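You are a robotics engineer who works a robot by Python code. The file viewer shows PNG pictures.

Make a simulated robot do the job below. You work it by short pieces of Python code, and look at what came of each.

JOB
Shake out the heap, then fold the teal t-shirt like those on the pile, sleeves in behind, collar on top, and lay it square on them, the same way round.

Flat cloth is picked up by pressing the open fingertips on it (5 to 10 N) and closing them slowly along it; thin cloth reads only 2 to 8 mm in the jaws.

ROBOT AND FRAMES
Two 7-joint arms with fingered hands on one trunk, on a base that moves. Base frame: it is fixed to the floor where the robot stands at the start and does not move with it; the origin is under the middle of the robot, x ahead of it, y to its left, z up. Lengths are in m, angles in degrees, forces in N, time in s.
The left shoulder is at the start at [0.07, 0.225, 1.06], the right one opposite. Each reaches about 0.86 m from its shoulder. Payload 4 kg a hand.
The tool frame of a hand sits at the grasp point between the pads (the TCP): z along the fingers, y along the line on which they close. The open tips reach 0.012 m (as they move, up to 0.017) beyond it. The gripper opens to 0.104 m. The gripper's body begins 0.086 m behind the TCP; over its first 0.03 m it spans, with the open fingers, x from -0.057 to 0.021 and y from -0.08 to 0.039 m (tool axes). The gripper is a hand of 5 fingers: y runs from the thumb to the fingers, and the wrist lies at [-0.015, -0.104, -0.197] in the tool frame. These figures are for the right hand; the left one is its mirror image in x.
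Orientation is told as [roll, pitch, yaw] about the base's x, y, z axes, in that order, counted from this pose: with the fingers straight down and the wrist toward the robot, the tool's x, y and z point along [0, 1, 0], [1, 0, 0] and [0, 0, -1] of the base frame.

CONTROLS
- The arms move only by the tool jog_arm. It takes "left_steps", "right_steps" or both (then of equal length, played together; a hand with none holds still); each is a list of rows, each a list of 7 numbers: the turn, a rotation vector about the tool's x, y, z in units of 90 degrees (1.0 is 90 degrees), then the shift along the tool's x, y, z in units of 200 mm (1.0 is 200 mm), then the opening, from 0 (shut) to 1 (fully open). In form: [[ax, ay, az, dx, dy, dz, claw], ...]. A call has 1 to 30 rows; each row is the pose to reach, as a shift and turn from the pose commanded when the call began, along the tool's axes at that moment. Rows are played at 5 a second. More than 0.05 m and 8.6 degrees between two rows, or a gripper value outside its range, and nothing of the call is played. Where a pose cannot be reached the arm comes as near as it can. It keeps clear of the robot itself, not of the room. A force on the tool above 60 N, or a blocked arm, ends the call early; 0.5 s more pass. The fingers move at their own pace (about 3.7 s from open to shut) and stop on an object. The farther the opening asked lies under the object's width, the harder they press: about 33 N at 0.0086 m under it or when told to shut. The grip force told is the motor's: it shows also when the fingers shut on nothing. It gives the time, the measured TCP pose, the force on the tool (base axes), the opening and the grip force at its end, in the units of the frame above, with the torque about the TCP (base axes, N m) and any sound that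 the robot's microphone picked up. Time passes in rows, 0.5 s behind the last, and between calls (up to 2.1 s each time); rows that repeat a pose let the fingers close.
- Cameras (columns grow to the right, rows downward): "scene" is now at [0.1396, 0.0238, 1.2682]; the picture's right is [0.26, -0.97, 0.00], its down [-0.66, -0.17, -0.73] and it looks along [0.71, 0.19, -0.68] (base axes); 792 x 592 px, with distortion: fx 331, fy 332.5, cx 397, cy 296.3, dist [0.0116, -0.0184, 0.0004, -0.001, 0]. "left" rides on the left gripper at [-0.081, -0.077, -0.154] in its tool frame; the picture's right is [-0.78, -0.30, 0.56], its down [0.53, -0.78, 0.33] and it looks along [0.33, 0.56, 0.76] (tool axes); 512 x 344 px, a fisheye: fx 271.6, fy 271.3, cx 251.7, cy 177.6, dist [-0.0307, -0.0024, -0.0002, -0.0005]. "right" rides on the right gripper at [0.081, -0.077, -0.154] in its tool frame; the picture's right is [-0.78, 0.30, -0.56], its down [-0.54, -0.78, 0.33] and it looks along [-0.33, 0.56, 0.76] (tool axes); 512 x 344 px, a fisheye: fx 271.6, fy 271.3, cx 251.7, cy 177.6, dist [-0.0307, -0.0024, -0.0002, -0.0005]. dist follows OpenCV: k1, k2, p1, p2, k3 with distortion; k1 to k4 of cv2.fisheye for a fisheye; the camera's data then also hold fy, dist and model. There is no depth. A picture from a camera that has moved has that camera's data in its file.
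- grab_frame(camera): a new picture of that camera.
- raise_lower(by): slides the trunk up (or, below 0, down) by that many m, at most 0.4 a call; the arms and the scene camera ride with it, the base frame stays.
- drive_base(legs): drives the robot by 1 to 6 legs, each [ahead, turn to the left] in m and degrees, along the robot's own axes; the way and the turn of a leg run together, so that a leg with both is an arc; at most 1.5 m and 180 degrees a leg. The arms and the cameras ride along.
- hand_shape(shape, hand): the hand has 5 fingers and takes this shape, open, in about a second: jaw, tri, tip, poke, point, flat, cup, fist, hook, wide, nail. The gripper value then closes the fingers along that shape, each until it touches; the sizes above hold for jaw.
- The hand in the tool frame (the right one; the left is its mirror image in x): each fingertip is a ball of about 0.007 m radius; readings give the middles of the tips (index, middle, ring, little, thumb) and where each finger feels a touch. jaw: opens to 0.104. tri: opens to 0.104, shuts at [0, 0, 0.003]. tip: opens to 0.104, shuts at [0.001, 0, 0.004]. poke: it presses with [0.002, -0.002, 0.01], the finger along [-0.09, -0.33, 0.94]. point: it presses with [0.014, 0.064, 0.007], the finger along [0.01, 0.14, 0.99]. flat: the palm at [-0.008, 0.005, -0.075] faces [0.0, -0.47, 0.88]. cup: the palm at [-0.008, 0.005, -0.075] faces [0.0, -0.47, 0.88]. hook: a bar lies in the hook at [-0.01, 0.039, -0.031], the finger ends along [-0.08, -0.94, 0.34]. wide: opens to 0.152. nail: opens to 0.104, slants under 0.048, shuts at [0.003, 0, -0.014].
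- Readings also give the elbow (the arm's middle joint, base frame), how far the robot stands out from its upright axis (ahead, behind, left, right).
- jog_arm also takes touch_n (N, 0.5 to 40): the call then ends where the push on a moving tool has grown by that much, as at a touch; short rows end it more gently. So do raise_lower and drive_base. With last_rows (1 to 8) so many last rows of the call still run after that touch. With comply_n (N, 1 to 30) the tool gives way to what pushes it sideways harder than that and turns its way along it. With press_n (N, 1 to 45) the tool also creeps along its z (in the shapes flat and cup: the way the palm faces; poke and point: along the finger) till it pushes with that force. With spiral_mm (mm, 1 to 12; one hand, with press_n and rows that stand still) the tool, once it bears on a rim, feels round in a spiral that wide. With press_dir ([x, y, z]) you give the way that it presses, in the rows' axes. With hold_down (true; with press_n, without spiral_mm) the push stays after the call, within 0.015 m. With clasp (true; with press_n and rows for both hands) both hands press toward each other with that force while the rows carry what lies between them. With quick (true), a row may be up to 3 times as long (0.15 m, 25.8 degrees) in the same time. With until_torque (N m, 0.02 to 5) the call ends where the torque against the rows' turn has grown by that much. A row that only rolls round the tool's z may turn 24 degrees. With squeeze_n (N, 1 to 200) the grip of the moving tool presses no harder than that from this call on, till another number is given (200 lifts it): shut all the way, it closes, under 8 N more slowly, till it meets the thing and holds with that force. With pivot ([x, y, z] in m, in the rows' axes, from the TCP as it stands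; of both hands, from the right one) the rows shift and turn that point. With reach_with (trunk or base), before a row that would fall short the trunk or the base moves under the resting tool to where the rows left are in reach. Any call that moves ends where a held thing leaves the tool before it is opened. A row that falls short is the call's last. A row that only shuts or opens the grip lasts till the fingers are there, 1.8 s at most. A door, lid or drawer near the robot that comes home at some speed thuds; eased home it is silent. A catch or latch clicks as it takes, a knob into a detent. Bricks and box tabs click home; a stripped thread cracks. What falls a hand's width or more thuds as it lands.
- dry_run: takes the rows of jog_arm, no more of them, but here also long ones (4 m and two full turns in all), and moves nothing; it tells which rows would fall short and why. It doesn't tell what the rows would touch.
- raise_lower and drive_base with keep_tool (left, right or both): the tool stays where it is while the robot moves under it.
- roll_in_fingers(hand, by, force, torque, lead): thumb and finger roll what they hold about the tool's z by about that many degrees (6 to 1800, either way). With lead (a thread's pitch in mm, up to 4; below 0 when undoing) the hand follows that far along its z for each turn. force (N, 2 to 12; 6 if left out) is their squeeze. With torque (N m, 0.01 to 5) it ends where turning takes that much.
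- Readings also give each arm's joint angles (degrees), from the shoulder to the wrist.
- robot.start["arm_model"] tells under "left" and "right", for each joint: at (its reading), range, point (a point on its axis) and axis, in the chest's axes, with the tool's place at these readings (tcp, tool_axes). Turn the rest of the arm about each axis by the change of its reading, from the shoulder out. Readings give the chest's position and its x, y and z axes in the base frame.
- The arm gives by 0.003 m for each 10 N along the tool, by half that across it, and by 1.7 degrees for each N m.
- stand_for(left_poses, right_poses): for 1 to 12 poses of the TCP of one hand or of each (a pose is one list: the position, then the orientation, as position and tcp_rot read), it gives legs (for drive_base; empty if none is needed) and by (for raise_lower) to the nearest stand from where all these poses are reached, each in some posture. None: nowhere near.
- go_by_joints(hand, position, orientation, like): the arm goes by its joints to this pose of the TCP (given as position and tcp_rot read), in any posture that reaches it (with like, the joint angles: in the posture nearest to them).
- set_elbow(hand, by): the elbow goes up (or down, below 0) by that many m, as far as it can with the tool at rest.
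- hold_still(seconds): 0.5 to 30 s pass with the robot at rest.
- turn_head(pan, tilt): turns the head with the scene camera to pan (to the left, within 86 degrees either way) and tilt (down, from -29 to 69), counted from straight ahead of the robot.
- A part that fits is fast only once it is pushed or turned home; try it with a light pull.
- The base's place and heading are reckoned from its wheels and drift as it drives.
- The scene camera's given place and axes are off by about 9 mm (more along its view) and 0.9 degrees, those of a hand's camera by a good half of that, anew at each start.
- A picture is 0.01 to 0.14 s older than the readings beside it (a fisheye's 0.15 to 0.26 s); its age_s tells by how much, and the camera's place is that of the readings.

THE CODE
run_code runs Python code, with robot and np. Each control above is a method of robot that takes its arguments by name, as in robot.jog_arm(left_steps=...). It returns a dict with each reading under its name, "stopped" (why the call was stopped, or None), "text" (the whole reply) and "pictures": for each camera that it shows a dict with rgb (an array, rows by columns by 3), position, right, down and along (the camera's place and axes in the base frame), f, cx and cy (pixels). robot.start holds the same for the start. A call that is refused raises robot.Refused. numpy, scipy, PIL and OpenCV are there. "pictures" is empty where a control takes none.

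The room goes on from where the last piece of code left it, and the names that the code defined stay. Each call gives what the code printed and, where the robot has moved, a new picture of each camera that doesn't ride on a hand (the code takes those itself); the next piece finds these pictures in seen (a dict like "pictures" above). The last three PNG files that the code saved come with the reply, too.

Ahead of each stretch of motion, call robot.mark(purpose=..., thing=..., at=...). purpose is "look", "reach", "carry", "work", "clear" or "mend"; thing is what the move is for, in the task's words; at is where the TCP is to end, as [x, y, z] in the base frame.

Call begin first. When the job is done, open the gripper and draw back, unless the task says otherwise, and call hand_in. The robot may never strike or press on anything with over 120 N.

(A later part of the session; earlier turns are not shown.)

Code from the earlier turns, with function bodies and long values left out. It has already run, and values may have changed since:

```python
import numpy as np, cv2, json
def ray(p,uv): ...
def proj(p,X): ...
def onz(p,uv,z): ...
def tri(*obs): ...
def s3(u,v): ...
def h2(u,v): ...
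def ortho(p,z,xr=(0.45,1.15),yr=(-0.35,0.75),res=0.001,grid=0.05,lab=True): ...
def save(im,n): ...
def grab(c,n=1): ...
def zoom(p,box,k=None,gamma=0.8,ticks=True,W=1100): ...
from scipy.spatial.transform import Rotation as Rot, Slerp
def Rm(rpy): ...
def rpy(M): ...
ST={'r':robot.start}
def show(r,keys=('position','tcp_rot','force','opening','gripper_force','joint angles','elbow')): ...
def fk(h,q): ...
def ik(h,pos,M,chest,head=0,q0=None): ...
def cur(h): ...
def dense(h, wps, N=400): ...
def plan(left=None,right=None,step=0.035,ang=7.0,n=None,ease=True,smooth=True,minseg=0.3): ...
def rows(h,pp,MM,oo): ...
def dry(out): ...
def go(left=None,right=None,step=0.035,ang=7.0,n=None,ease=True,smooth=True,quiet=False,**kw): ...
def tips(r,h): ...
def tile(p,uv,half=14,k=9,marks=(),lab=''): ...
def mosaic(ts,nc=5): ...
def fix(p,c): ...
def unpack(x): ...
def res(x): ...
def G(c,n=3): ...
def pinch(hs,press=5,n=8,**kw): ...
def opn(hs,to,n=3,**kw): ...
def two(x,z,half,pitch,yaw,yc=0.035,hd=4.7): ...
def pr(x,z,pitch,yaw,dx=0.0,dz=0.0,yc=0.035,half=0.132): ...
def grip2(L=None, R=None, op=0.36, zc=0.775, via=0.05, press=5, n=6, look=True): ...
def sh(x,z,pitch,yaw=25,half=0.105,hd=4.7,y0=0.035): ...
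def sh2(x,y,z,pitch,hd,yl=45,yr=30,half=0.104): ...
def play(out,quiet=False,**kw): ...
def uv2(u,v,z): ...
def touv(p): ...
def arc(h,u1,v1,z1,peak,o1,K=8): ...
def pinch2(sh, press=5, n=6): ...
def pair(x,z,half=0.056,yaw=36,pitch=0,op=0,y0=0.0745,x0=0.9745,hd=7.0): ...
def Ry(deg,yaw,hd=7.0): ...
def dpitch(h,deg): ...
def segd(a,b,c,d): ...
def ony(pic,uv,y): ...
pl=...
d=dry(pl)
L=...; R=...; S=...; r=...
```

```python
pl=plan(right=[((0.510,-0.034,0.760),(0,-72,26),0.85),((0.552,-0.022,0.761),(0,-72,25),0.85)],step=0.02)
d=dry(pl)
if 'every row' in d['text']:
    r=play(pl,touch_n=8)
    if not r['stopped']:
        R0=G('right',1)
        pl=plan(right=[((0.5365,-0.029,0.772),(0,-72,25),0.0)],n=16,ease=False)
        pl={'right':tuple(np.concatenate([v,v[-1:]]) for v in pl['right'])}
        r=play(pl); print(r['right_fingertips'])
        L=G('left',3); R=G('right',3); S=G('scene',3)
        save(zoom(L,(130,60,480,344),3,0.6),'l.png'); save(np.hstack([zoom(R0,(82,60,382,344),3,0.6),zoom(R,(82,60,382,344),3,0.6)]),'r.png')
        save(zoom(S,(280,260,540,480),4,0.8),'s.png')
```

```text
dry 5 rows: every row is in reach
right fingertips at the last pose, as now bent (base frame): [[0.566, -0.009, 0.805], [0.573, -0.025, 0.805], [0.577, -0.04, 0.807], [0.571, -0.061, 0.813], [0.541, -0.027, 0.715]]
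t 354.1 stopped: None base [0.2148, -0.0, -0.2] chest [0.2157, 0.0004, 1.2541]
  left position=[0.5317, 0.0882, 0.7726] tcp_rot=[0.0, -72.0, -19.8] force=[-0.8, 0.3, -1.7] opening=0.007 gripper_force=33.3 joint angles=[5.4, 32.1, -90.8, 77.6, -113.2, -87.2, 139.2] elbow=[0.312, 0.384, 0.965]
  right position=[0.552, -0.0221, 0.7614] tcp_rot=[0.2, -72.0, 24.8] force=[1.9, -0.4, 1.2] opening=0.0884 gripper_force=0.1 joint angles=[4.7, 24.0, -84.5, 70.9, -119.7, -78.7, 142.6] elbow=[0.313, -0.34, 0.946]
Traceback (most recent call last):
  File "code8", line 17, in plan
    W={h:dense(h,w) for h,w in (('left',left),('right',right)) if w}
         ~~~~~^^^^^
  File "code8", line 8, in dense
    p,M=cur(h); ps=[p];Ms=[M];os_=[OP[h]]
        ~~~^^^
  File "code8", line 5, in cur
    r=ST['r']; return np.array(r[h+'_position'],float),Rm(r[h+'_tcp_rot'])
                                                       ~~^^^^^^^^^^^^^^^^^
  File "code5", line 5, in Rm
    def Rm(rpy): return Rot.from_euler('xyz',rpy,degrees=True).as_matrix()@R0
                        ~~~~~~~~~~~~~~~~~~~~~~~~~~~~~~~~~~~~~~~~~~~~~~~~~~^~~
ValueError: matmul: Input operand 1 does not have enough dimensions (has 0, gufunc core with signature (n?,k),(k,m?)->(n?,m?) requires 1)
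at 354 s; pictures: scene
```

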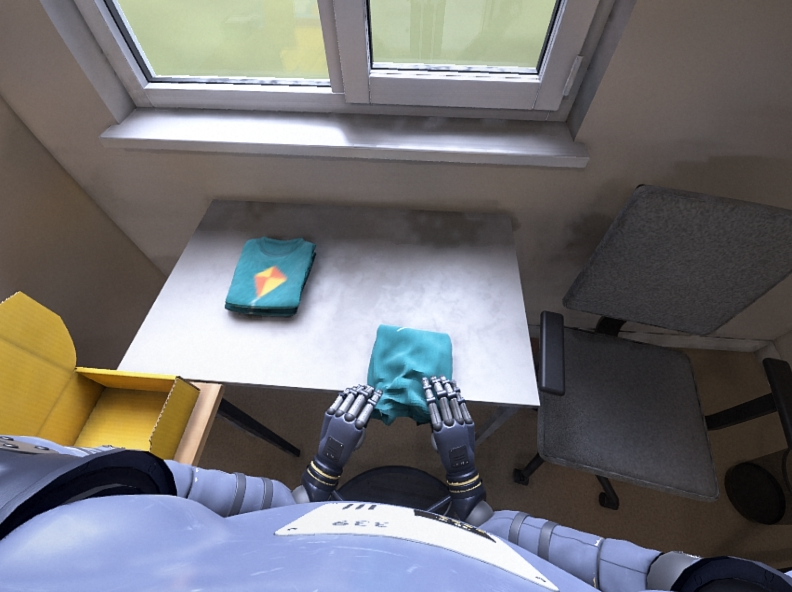

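```python
Rpre=R0
R0=np.array([[0,1,0],[1,0,0],[0,0,-1.]])
print(rpy(Rm((0,-72,25))),cur('right'))
save(zoom(Rpre,(82,60,382,344),3,0.6),'r.png')
L=G('left',2); save(zoom(L,(200,40,512,344),3,0.6),'l.png')
```

```text
[ 7.9513867e-15 -7.2000000e+01  2.5000000e+01] (array([ 0.552 , -0.0221,  0.7614]), array([[-0.42246317,  0.28051867,  0.86187827],
       [ 0.90637945,  0.12961782,  0.40208894],
       [ 0.00107867,  0.95105652, -0.30901511]]))
at 354 s; pictures: r.png, l.png
```

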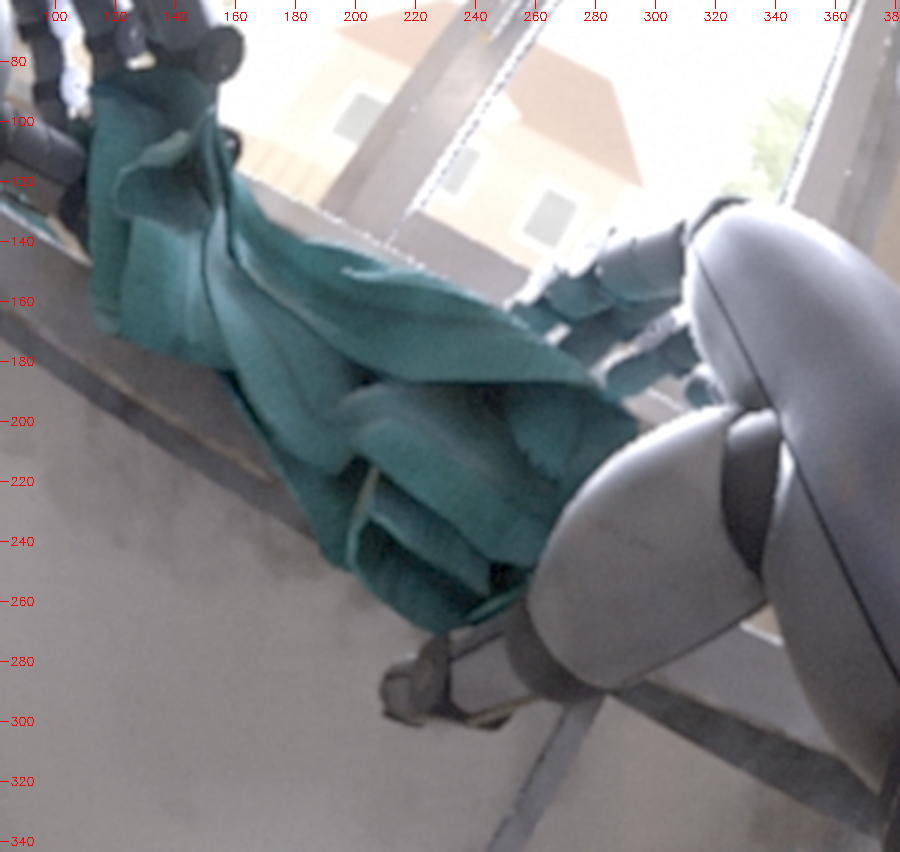

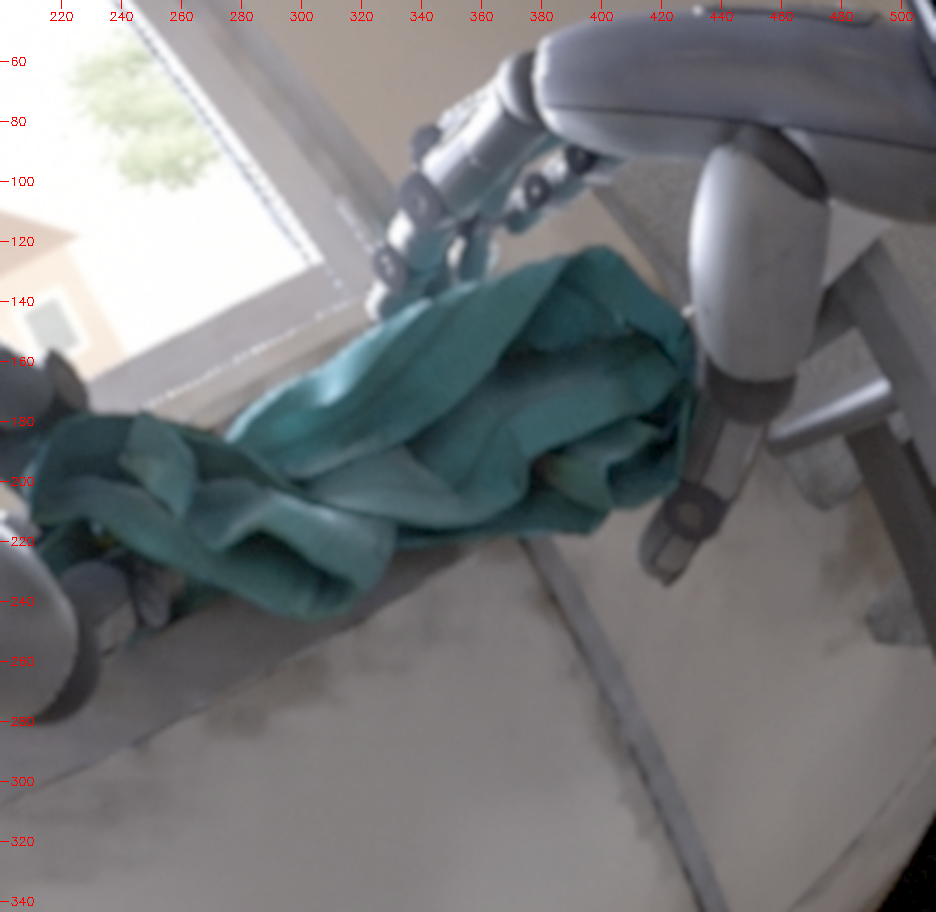

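```python
pl=plan(right=[((0.5375,-0.029,0.772),(0,-72,25),0.0)],n=16,ease=False)
pl={'right':tuple(np.concatenate([v,v[-1:]]) for v in pl['right'])}
r=play(pl); print(r['right_fingertips'])
L=G('left',3); R=G('right',3); S=G('scene',3)
save(zoom(L,(130,60,480,344),3,0.6),'l.png'); save(zoom(R,(82,60,382,344),3,0.6),'r.png')
save(zoom(S,(280,260,540,480),4,0.8),'s.png')
```

```text
t 358.0 stopped: None base [0.2148, -0.0, -0.2] chest [0.2157, 0.0004, 1.2541]
  left position=[0.5317, 0.0882, 0.7725] tcp_rot=[0.0, -72.0, -19.8] force=[-0.9, 0.2, -1.5] opening=0.007 gripper_force=33.2 joint angles=[5.4, 32.1, -90.8, 77.6, -113.2, -87.2, 139.2] elbow=[0.312, 0.384, 0.965]
  right position=[0.5377, -0.029, 0.7717] tcp_rot=[0.3, -72.1, 24.7] force=[2.9, -0.2, 1.1] opening=0.0084 gripper_force=33.4 joint angles=[3.3, 26.4, -84.8, 75.0, -120.1, -79.0, 140.6] elbow=[0.306, -0.354, 0.95]
[[0.0149, 0.0111, 0.0026], [-0.0112, 0.0139, 0.0049], [-0.0274, 0.0083, 0.0009], [-0.0432, 0.0091, -0.0124], [0.0041, -0.0047, -0.0009]]
at 358 s; pictures: scene, l.png, r.png, s.png
```

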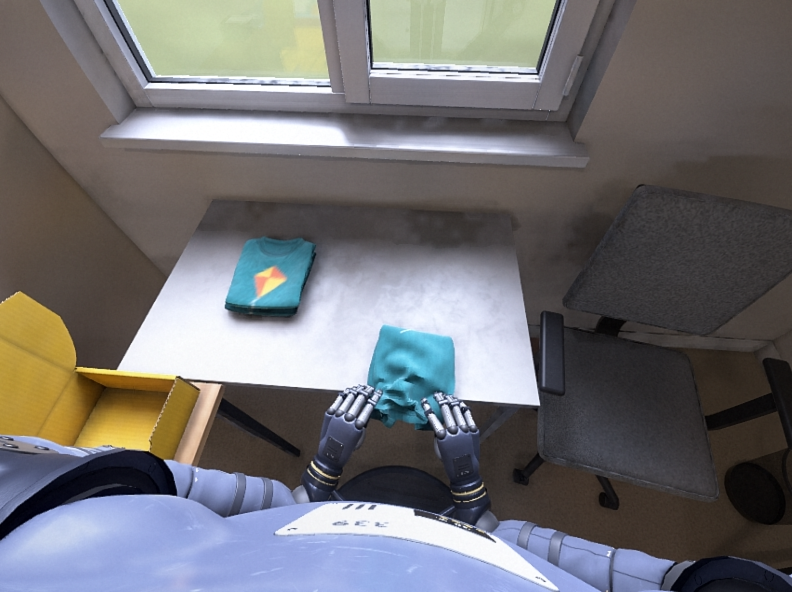

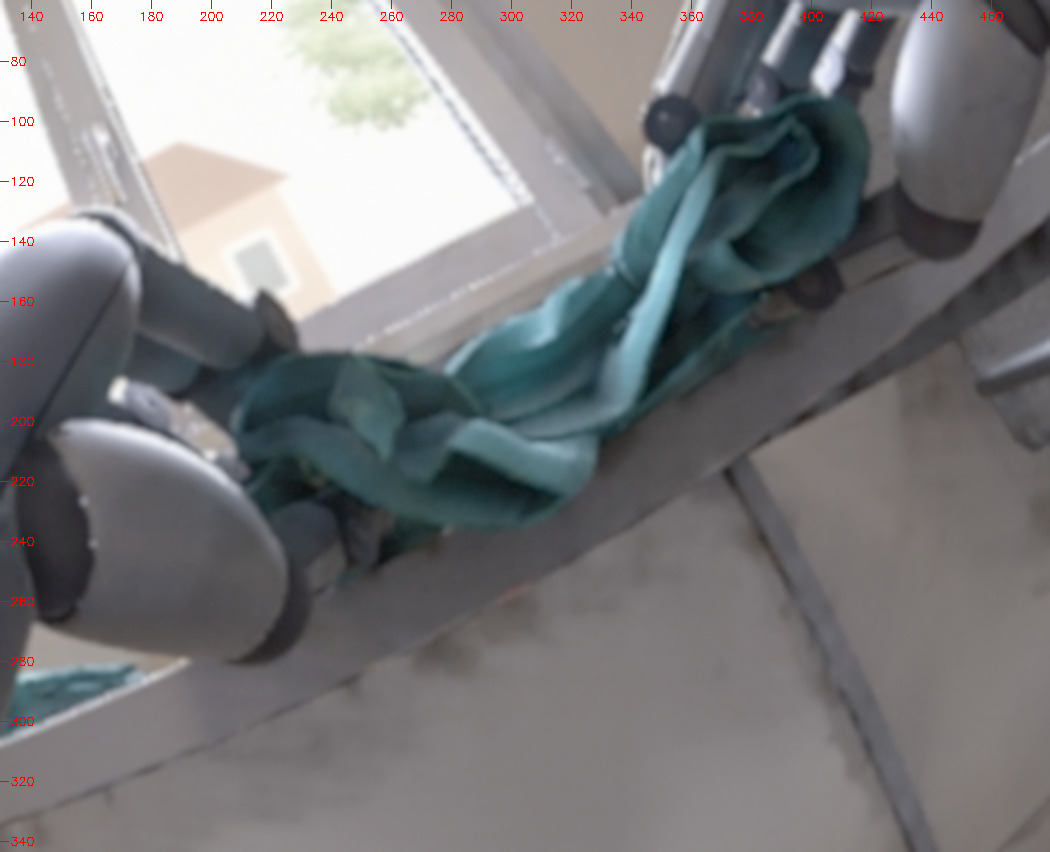

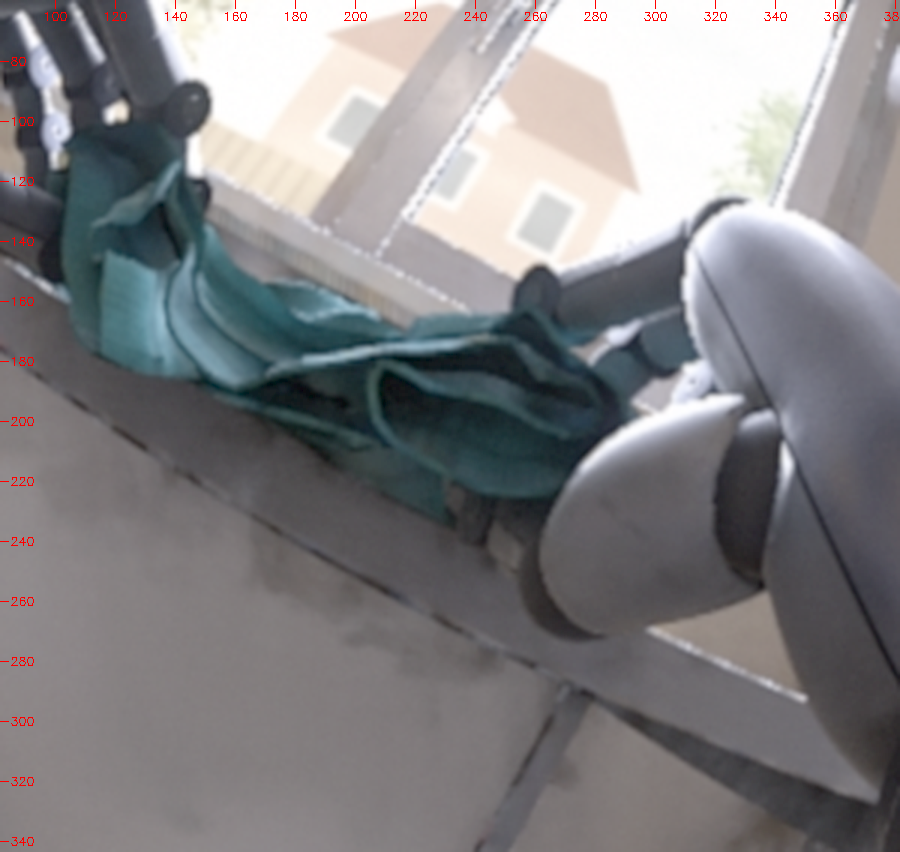

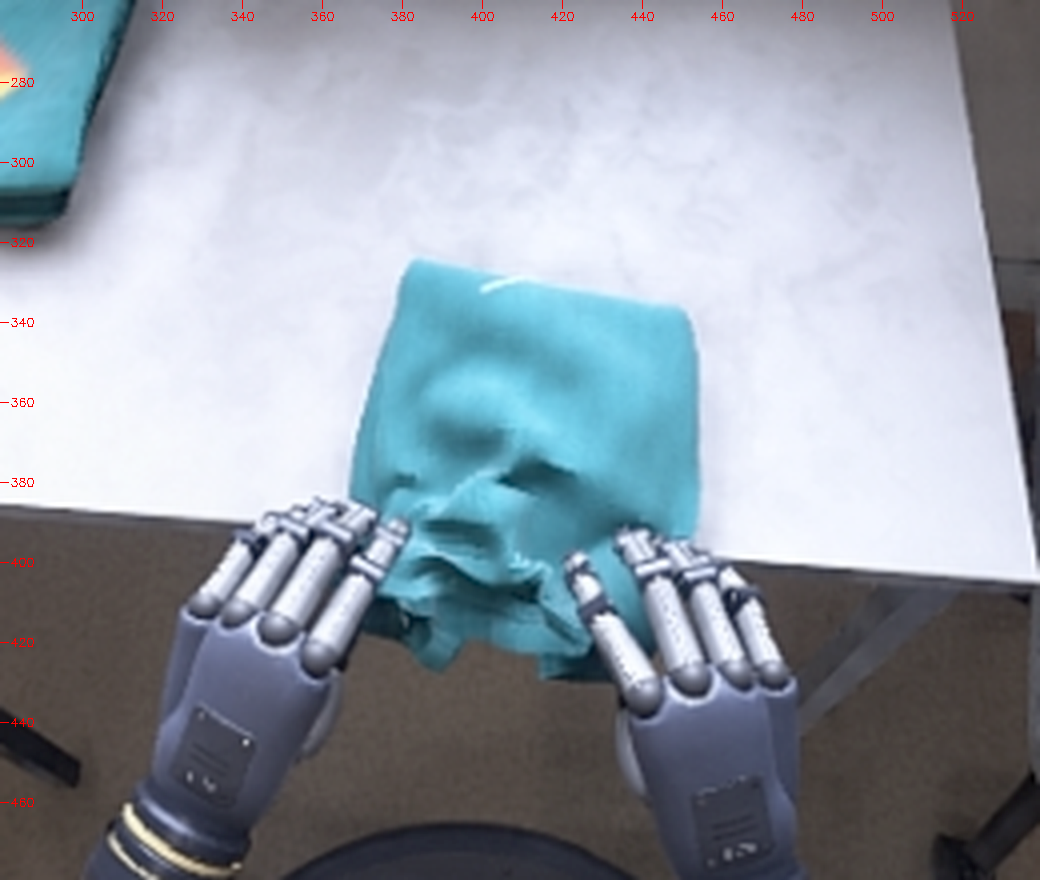

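```python
ML0=cur('left')[1]; MR0=cur('right')[1]
def hold(c,rot,hd=2.8,half=0.0595,dz=0.0,op=0,roll=0):
    # c: middle of the two grips; rot: turn about the grip line; hd: heading
    Z=Rot.from_euler('z',hd,degrees=True).as_matrix(); Z0=Rot.from_euler('z',-2.8,degrees=True).as_matrix()
    Y=Rot.from_euler('y',rot,degrees=True).as_matrix()
    e=Z@np.array([0,1,0.]); c=np.array(c,float)
    return ((c+e*half+[0,0,dz/2],tuple(rpy(Z@Y@Z0@ML0)),op),(c-e*half-[0,0,dz/2],tuple(rpy(Z@Y@Z0@MR0)),op))
W=[hold((0.540,0.030,0.815),8),hold((0.575,0.030,0.878),30,half=0.0605)]
pl=plan(left=[w[0] for w in W],right=[w[1] for w in W],step=0.02)
d=dry(pl)
if 'every row' in d['text']:
    robot.mark(purpose='carry',thing='folded teal t-shirt',at=[0.70,0.09,1.0])
    r=play(pl)
    L=G('left',3); R=G('right',3); S=G('scene',3)
    save(zoom(L,(100,40,512,344),2,0.6),'l.png'); save(zoom(R,(0,40,412,344),2,0.6),'r.png')
    save(zoom(S,(280,260,540,480),4,0.8),'s.png')
```

```text
dry 8 rows: every row is in reach
left fingertips at the last pose, as now bent (base frame): [[0.585, 0.083, 0.886], [0.586, 0.098, 0.881], [0.585, 0.116, 0.877], [0.582, 0.133, 0.883], [0.571, 0.089, 0.878]]
right fingertips at the last pose, as now bent (base frame): [[0.582, -0.012, 0.886], [0.594, -0.035, 0.882], [0.594, -0.054, 0.878], [0.592, -0.073, 0.884], [0.574, -0.026, 0.877]]
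t 360.3 stopped: None base [0.2148, -0.0, -0.2] chest [0.2159, 0.0004, 1.2547]
  left position=[0.5719, 0.0901, 0.8781] tcp_rot=[-15.4, -43.2, -6.4] force=[-0.4, -0.3, -3.8] opening=0.0068 gripper_force=33.0 joint angles=[10.4, 51.4, -83.2, 125.6, -71.6, -61.5, 112.9] elbow=[0.327, 0.471, 1.037]
  right position=[0.5773, -0.0299, 0.8785] tcp_rot=[14.9, -42.9, 11.8] force=[1.1, -0.6, 0.7] opening=0.006 gripper_force=33.0 joint angles=[2.9, 41.6, -72.1, 123.3, -68.7, -50.6, 101.5] elbow=[0.306, -0.429, 0.996]
at 360 s; pictures: scene, l.png, r.png, s.png
```

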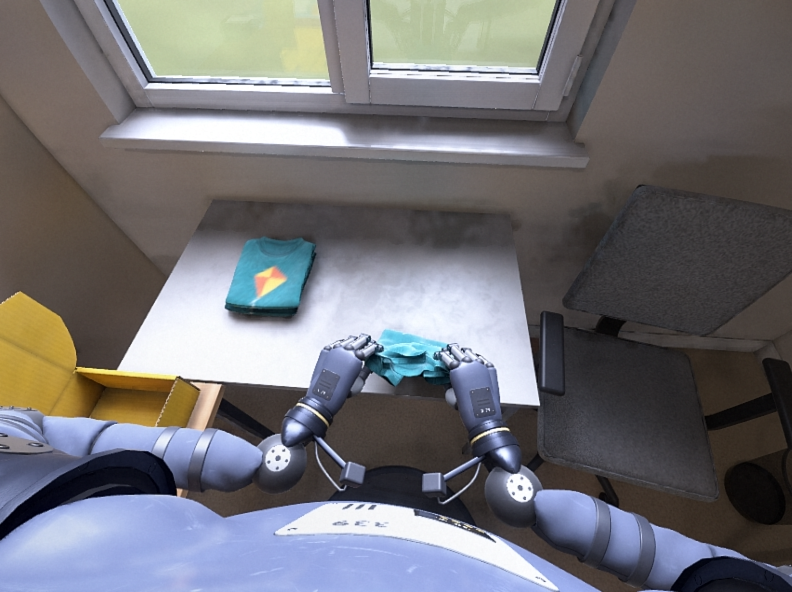

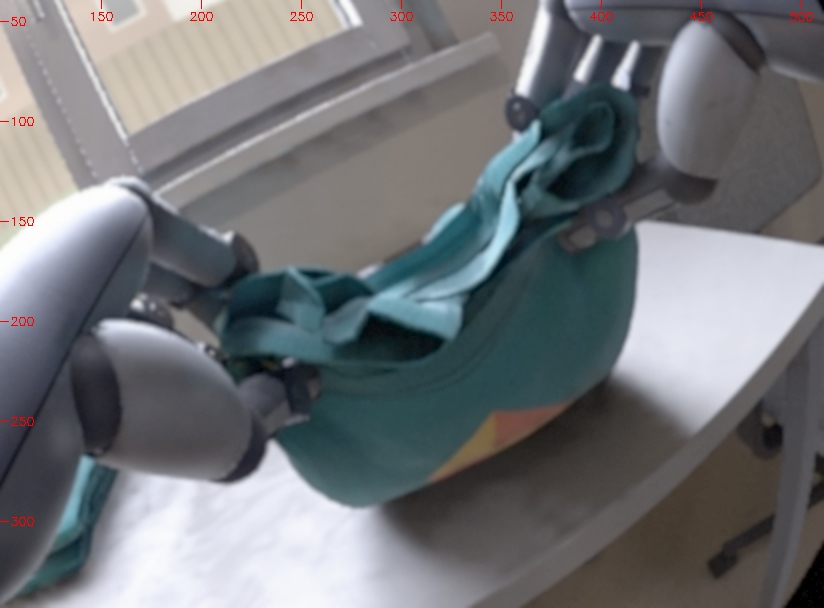

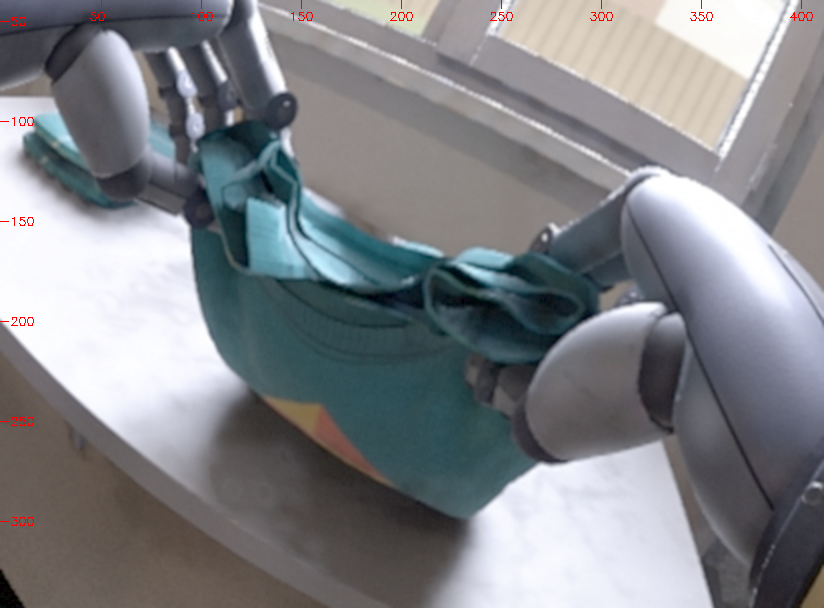

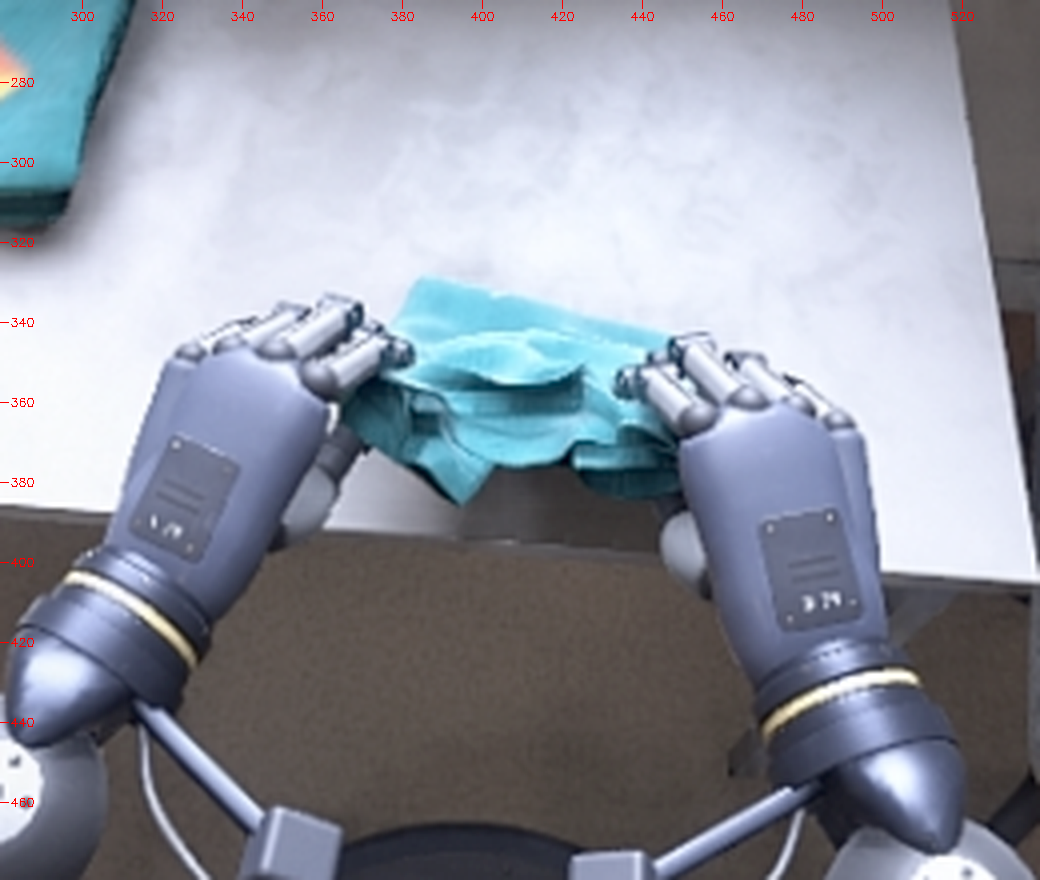

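```python
W=[hold((0.625,0.033,0.928),52,half=0.061),hold((0.665,0.06,0.985),66,hd=0,half=0.061),hold((0.675,0.20,1.012),72,hd=-12,half=0.061)]
pl=plan(left=[w[0] for w in W],right=[w[1] for w in W],step=0.022)
d=dry(pl)
if 'every row' in d['text']:
    r=play(pl)
    L=G('left',3); R=G('right',3); S=G('scene',3)
    save(zoom(L,(100,40,512,344),2,0.6),'l.png'); save(zoom(R,(0,40,412,344),2,0.6),'r.png')
    save(zoom(S,(0,120,480,480),3,0.8),'s.png')
```

```text
dry 17 rows: every row is in reach
left fingertips at the last pose, as now bent (base frame): [[0.7, 0.248, 1.01], [0.702, 0.264, 1.004], [0.703, 0.282, 1.001], [0.71, 0.298, 1.007], [0.688, 0.258, 1.013]]
right fingertips at the last pose, as now bent (base frame): [[0.676, 0.145, 1.01], [0.673, 0.132, 1.005], [0.665, 0.113, 1.002], [0.665, 0.096, 1.008], [0.659, 0.142, 1.013]]
t 364.4 stopped: None base [0.2148, -0.0, -0.2] chest [0.216, 0.0003, 1.2548]
  left position=[0.6889, 0.2603, 1.0114] tcp_rot=[-21.3, -0.9, -18.6] force=[1.8, -1.3, -0.1] opening=0.0066 gripper_force=32.7 joint angles=[58.7, 79.3, -68.0, 117.2, 87.8, -42.3, 22.4] elbow=[0.357, 0.546, 1.22]
  right position=[0.6625, 0.1405, 1.0115] tcp_rot=[21.2, -1.4, -5.2] force=[0.7, 0.2, 0.7] opening=0.0028 gripper_force=32.9 joint angles=[47.1, 0.0, -66.2, 111.1, 10.6, -100.9, 87.1] elbow=[0.533, -0.206, 1.036]
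at 365 s; pictures: scene, l.png, r.png, s.png
```

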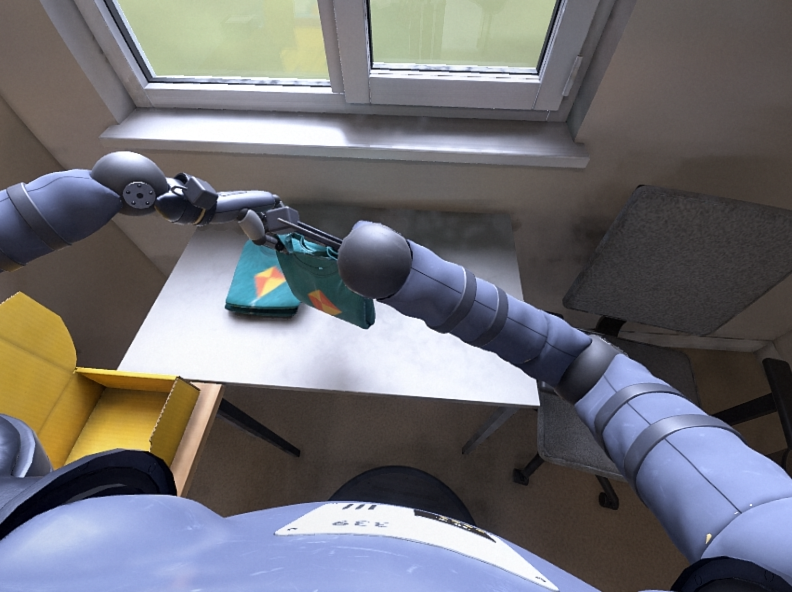

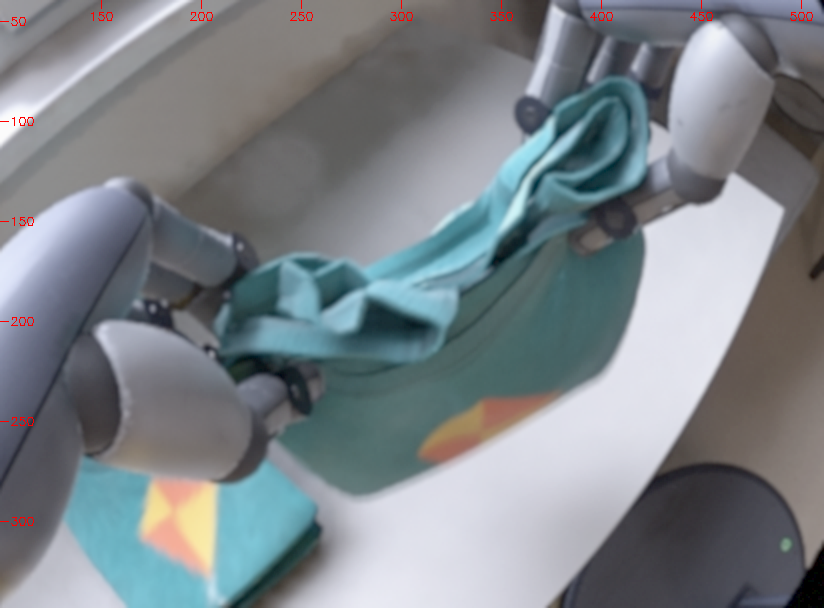

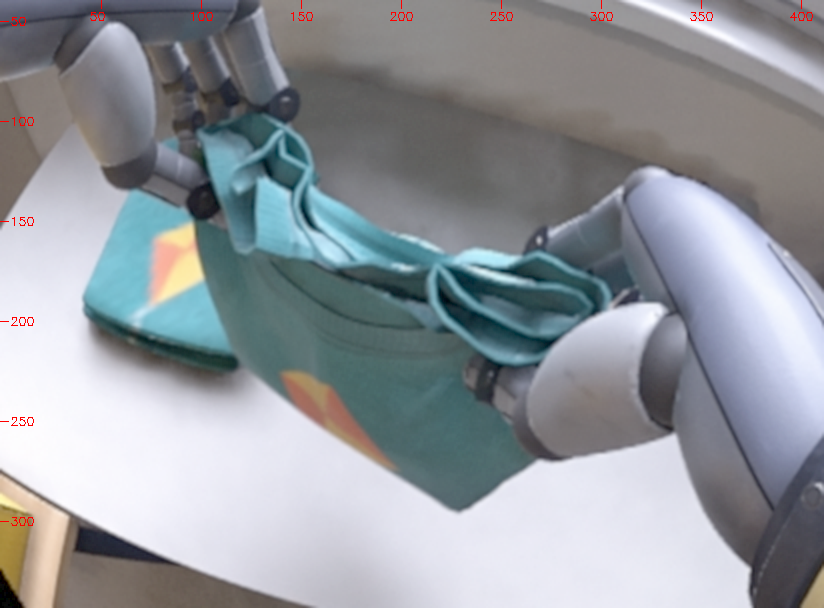

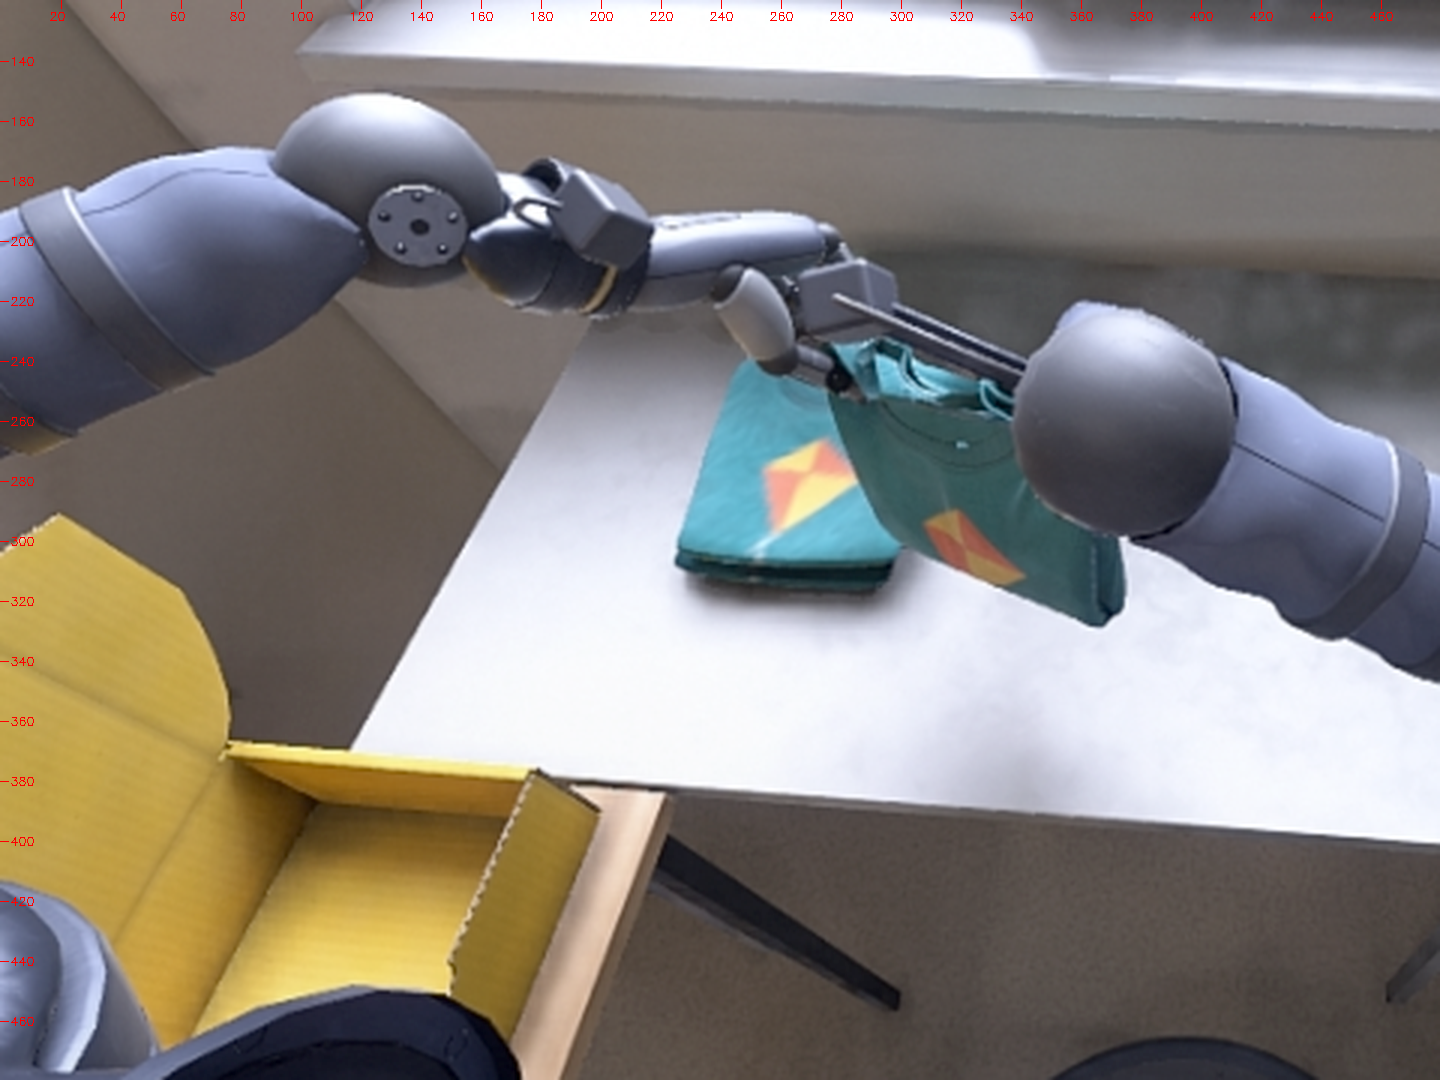

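```python
bR=tri((L,(402,226)),(R,(229,295)),(S,(366,328))); bL=tri((L,(279,287)),(R,(121,222)),(S,(296,298)))
print('bottom R',bR,'\nbottom L',bL)
print('kite top',tri((L,(341,239)),(R,(162,228)),(S,(318,289))))
print('kite right',tri((L,(379,236)),(R,(199,275)),(S,(341,312))))
print('kite left',tri((L,(308,268)),(R,(141,226)),(S,(307,295))))
save(zoom(L,(190,60,450,300),4,0.6),'l.png'); save(zoom(R,(80,80,320,310),4,0.6),'r.png')
for n,uv in dict(nearL=(225,303),nearR=(297,305),ktop=(275,266),ktip=(258,298),kl=(254,275)).items(): print(n,np.round(onz(S,uv,0.797),3))
for z in (0.85,): print('hinge',np.round(onz(S,(75,370),z),3),np.round(onz(S,(38,432),z),3))
r=ST['r']
for bxy,hd in (((0.347,0.023),20),((0.36,0.022),17),((0.37,0.02),15)):
    ch=np.array([*bxy,1.2548]); ql=np.array(r['left_joint angles']); qr=np.array(r['right_joint angles'])
    print(bxy,hd)
    for c,rot in (((0.70,0.39,0.97),72),((0.79,0.40,0.92),85),((0.855,0.408,0.835),100),((0.90,0.413,0.83),100)):
        a,b=hold(c,rot,hd=6.5,half=0.061)
        A=ik('left',a[0],Rm(a[1]),ch,hd,ql.astype(float)); B=ik('right',b[0],Rm(b[1]),ch,hd,qr.astype(float)); ql=A[0]; qr=B[0]
        print('  ',c,rot,*A,*B)
```

```text
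bottom R (array([0.6292, 0.1208, 0.8796]), array([0.0026, 0.0024, 0.0014])) 
bottom L (array([0.6727, 0.2728, 0.8796]), array([0.001 , 0.0026, 0.0019]))
kite top (array([0.6543, 0.2055, 0.9574]), array([0.0013, 0.0028, 0.0016]))
kite right (array([0.6355, 0.1634, 0.9173]), array([0.0011, 0.0024, 0.0014]))
kite left (array([0.6633, 0.2378, 0.9148]), array([0.0014, 0.0031, 0.002 ]))
nearL [0.681 0.471 0.797]
nearR [0.703 0.305 0.797]
ktop [0.804 0.397 0.797]
ktip [0.707 0.401 0.797]
kl [0.769 0.437 0.797]
hinge [0.466 0.648 0.85 ] [0.354 0.639 0.85 ]
(0.347, 0.023) 20
   (0.7, 0.39, 0.97) 72 [ 54.  80. -70. 112.  94. -36.  10.] 0.0 0.0 [0.286 0.583 1.216] [ 44.  -3. -71. 105.   6. -97.  91.] 0.0 0.0 [ 0.698 -0.053  1.024]
   (0.79, 0.4, 0.92) 85 [ 62.  57. -74.  84.  95. -53.   8.] 0.0 0.0 [0.411 0.568 1.167] [ 46.  -1. -60.  85.  22. -81.  80.] 0.0 0.0 [ 0.712 -0.061  1.034]
   (0.855, 0.408, 0.835) 100 [ 65.  27. -75.  33.  99. -68. -10.] 0.0 0.0 [0.552 0.476 1.13 ] [ 51.  -8. -51.  47.  37. -66.  60.] 0.0 0.0 [ 0.711 -0.016  1.06 ]
   (0.9, 0.413, 0.83) 100 [ 69.  13. -74.   7. 101. -67. -22.] 0.0109 3.4 [0.605 0.413 1.142] [ 61. -16. -46.  19.  43. -56.  46.] 0.0 0.0 [0.715 0.032 1.114]
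(0.36, 0.022) 17
   (0.7, 0.39, 0.97) 72 [ 53.  88. -73. 116.  97. -32.   7.] 0.0 0.0 [0.292 0.581 1.24 ] [ 44.  -6. -73. 103.   5. -96.  91.] 0.0 0.0 [ 0.698 -0.053  1.025]
   (0.79, 0.4, 0.92) 85 [ 61.  64. -76.  89.  97. -50.   9.] 0.0 0.0 [0.415 0.575 1.181] [ 46.  -4. -62.  83.  21. -81.  80.] 0.0 0.0 [ 0.712 -0.061  1.035]
   (0.855, 0.408, 0.835) 100 [ 63.  37. -77.  46. 101. -65.  -5.] 0.0 0.0 [0.545 0.504 1.134] [ 51. -12. -54.  45.  37. -65.  60.] 0.0 0.0 [ 0.713 -0.016  1.064]
   (0.9, 0.413, 0.83) 100 [ 68.  17. -75.   7. 104. -70. -24.] 0.0017 0.5 [0.626 0.418 1.14 ] [ 66. -20. -81.  14.  76. -50.  47.] 0.0005 0.1 [0.72  0.034 1.134]
(0.37, 0.02) 15
   (0.7, 0.39, 0.97) 72 [ 53.  93. -76. 118. 101. -29.   4.] 0.0 0.0 [0.298 0.576 1.258] [ 44.  -9. -75. 102.   5. -96.  91.] 0.0 0.0 [ 0.698 -0.054  1.026]
   (0.79, 0.4, 0.92) 85 [ 61.  69. -78.  93.  99. -48.   8.] 0.0 0.0 [0.418 0.578 1.193] [ 46.  -7. -63.  82.  20. -81.  80.] 0.0 0.0 [ 0.713 -0.061  1.036]
   (0.855, 0.408, 0.835) 100 [ 62.  43. -80.  52. 103. -62.  -3.] 0.0 0.0 [0.545 0.518 1.14 ] [ 51. -15. -55.  43.  37. -65.  60.] 0.0 0.0 [ 0.714 -0.017  1.067]
   (0.9, 0.413, 0.83) 100 [ 66.  29. -78.  27. 105. -67. -14.] 0.0 0.0 [0.606 0.464 1.135] [ 66. -20. -89.  19.  81. -49.  52.] 0.003 0.8 [0.73  0.02  1.133]
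at 365 s; pictures: l.png, r.png
```

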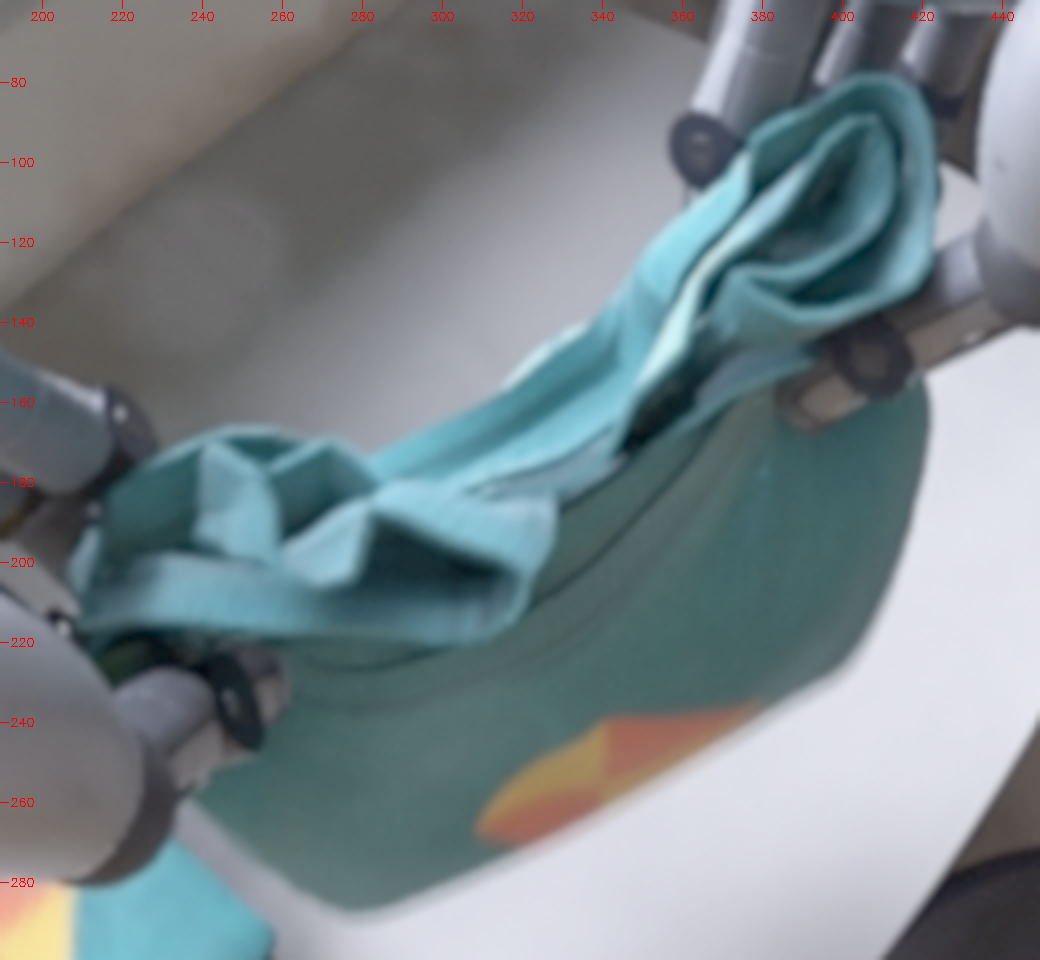

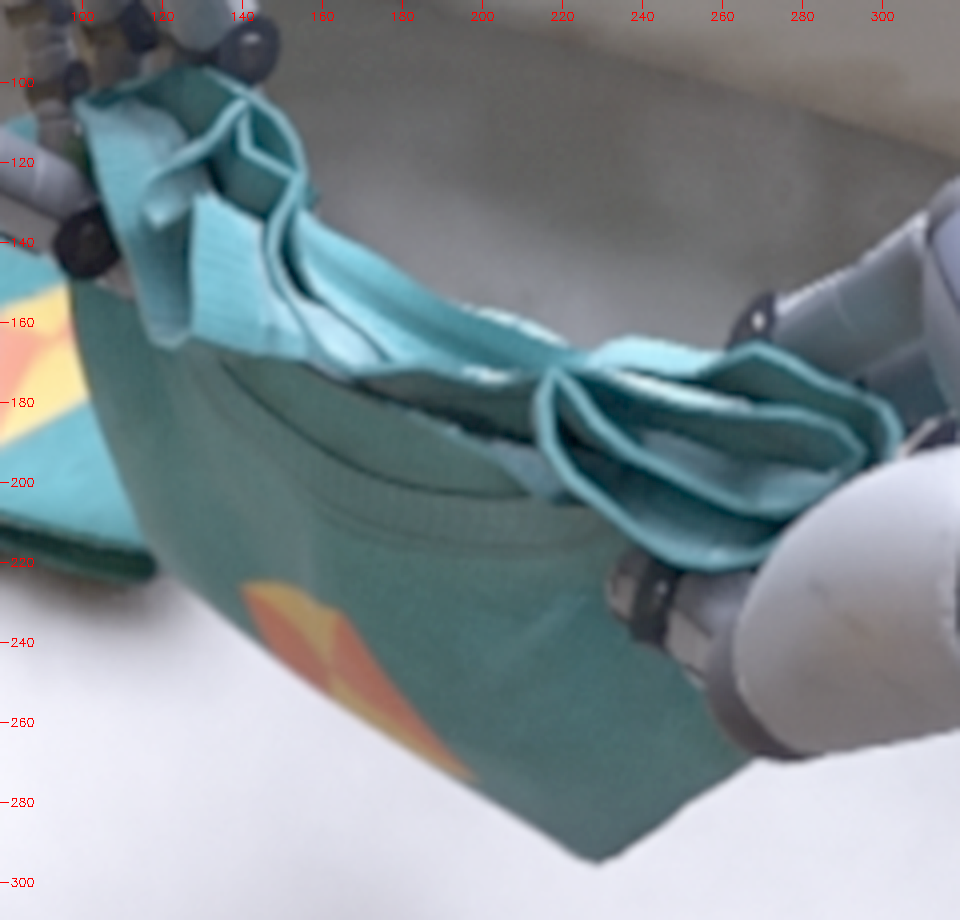

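```python
robot.mark(purpose='carry',thing='folded teal t-shirt, to the pile',at=[0.85,0.47,0.83])
r=robot.drive_base(legs=[[0.147,17]]); show(r)
L=G('left',3); R=G('right',3); S=G('scene',3)
save(zoom(L,(0,0,512,344),2,0.6),'l.png'); save(zoom(R,(0,0,512,344),2,0.6),'r.png')
save(zoom(S,(100,120,560,480),3,0.8),'s.png')
```

```text
t 367.3 stopped: None base [0.3614, 0.023, 17.3] chest [0.3647, 0.0239, 1.2548]
  left position=[0.7401, 0.4105, 1.0105] tcp_rot=[-21.4, -0.8, -1.5] force=[1.3, -1.9, 0.3] opening=0.0066 gripper_force=33.3 joint angles=[58.7, 79.2, -68.0, 117.3, 87.7, -42.4, 22.5] elbow=[0.338, 0.586, 1.22]
  right position=[0.7499, 0.2888, 1.0109] tcp_rot=[21.2, -1.3, 11.9] force=[2.2, 1.4, 0.0] opening=0.0026 gripper_force=32.9 joint angles=[47.1, 0.0, -66.2, 111.2, 10.6, -100.9, 87.1] elbow=[0.728, -0.081, 1.036]
at 369 s; pictures: scene, l.png, r.png, s.png
```

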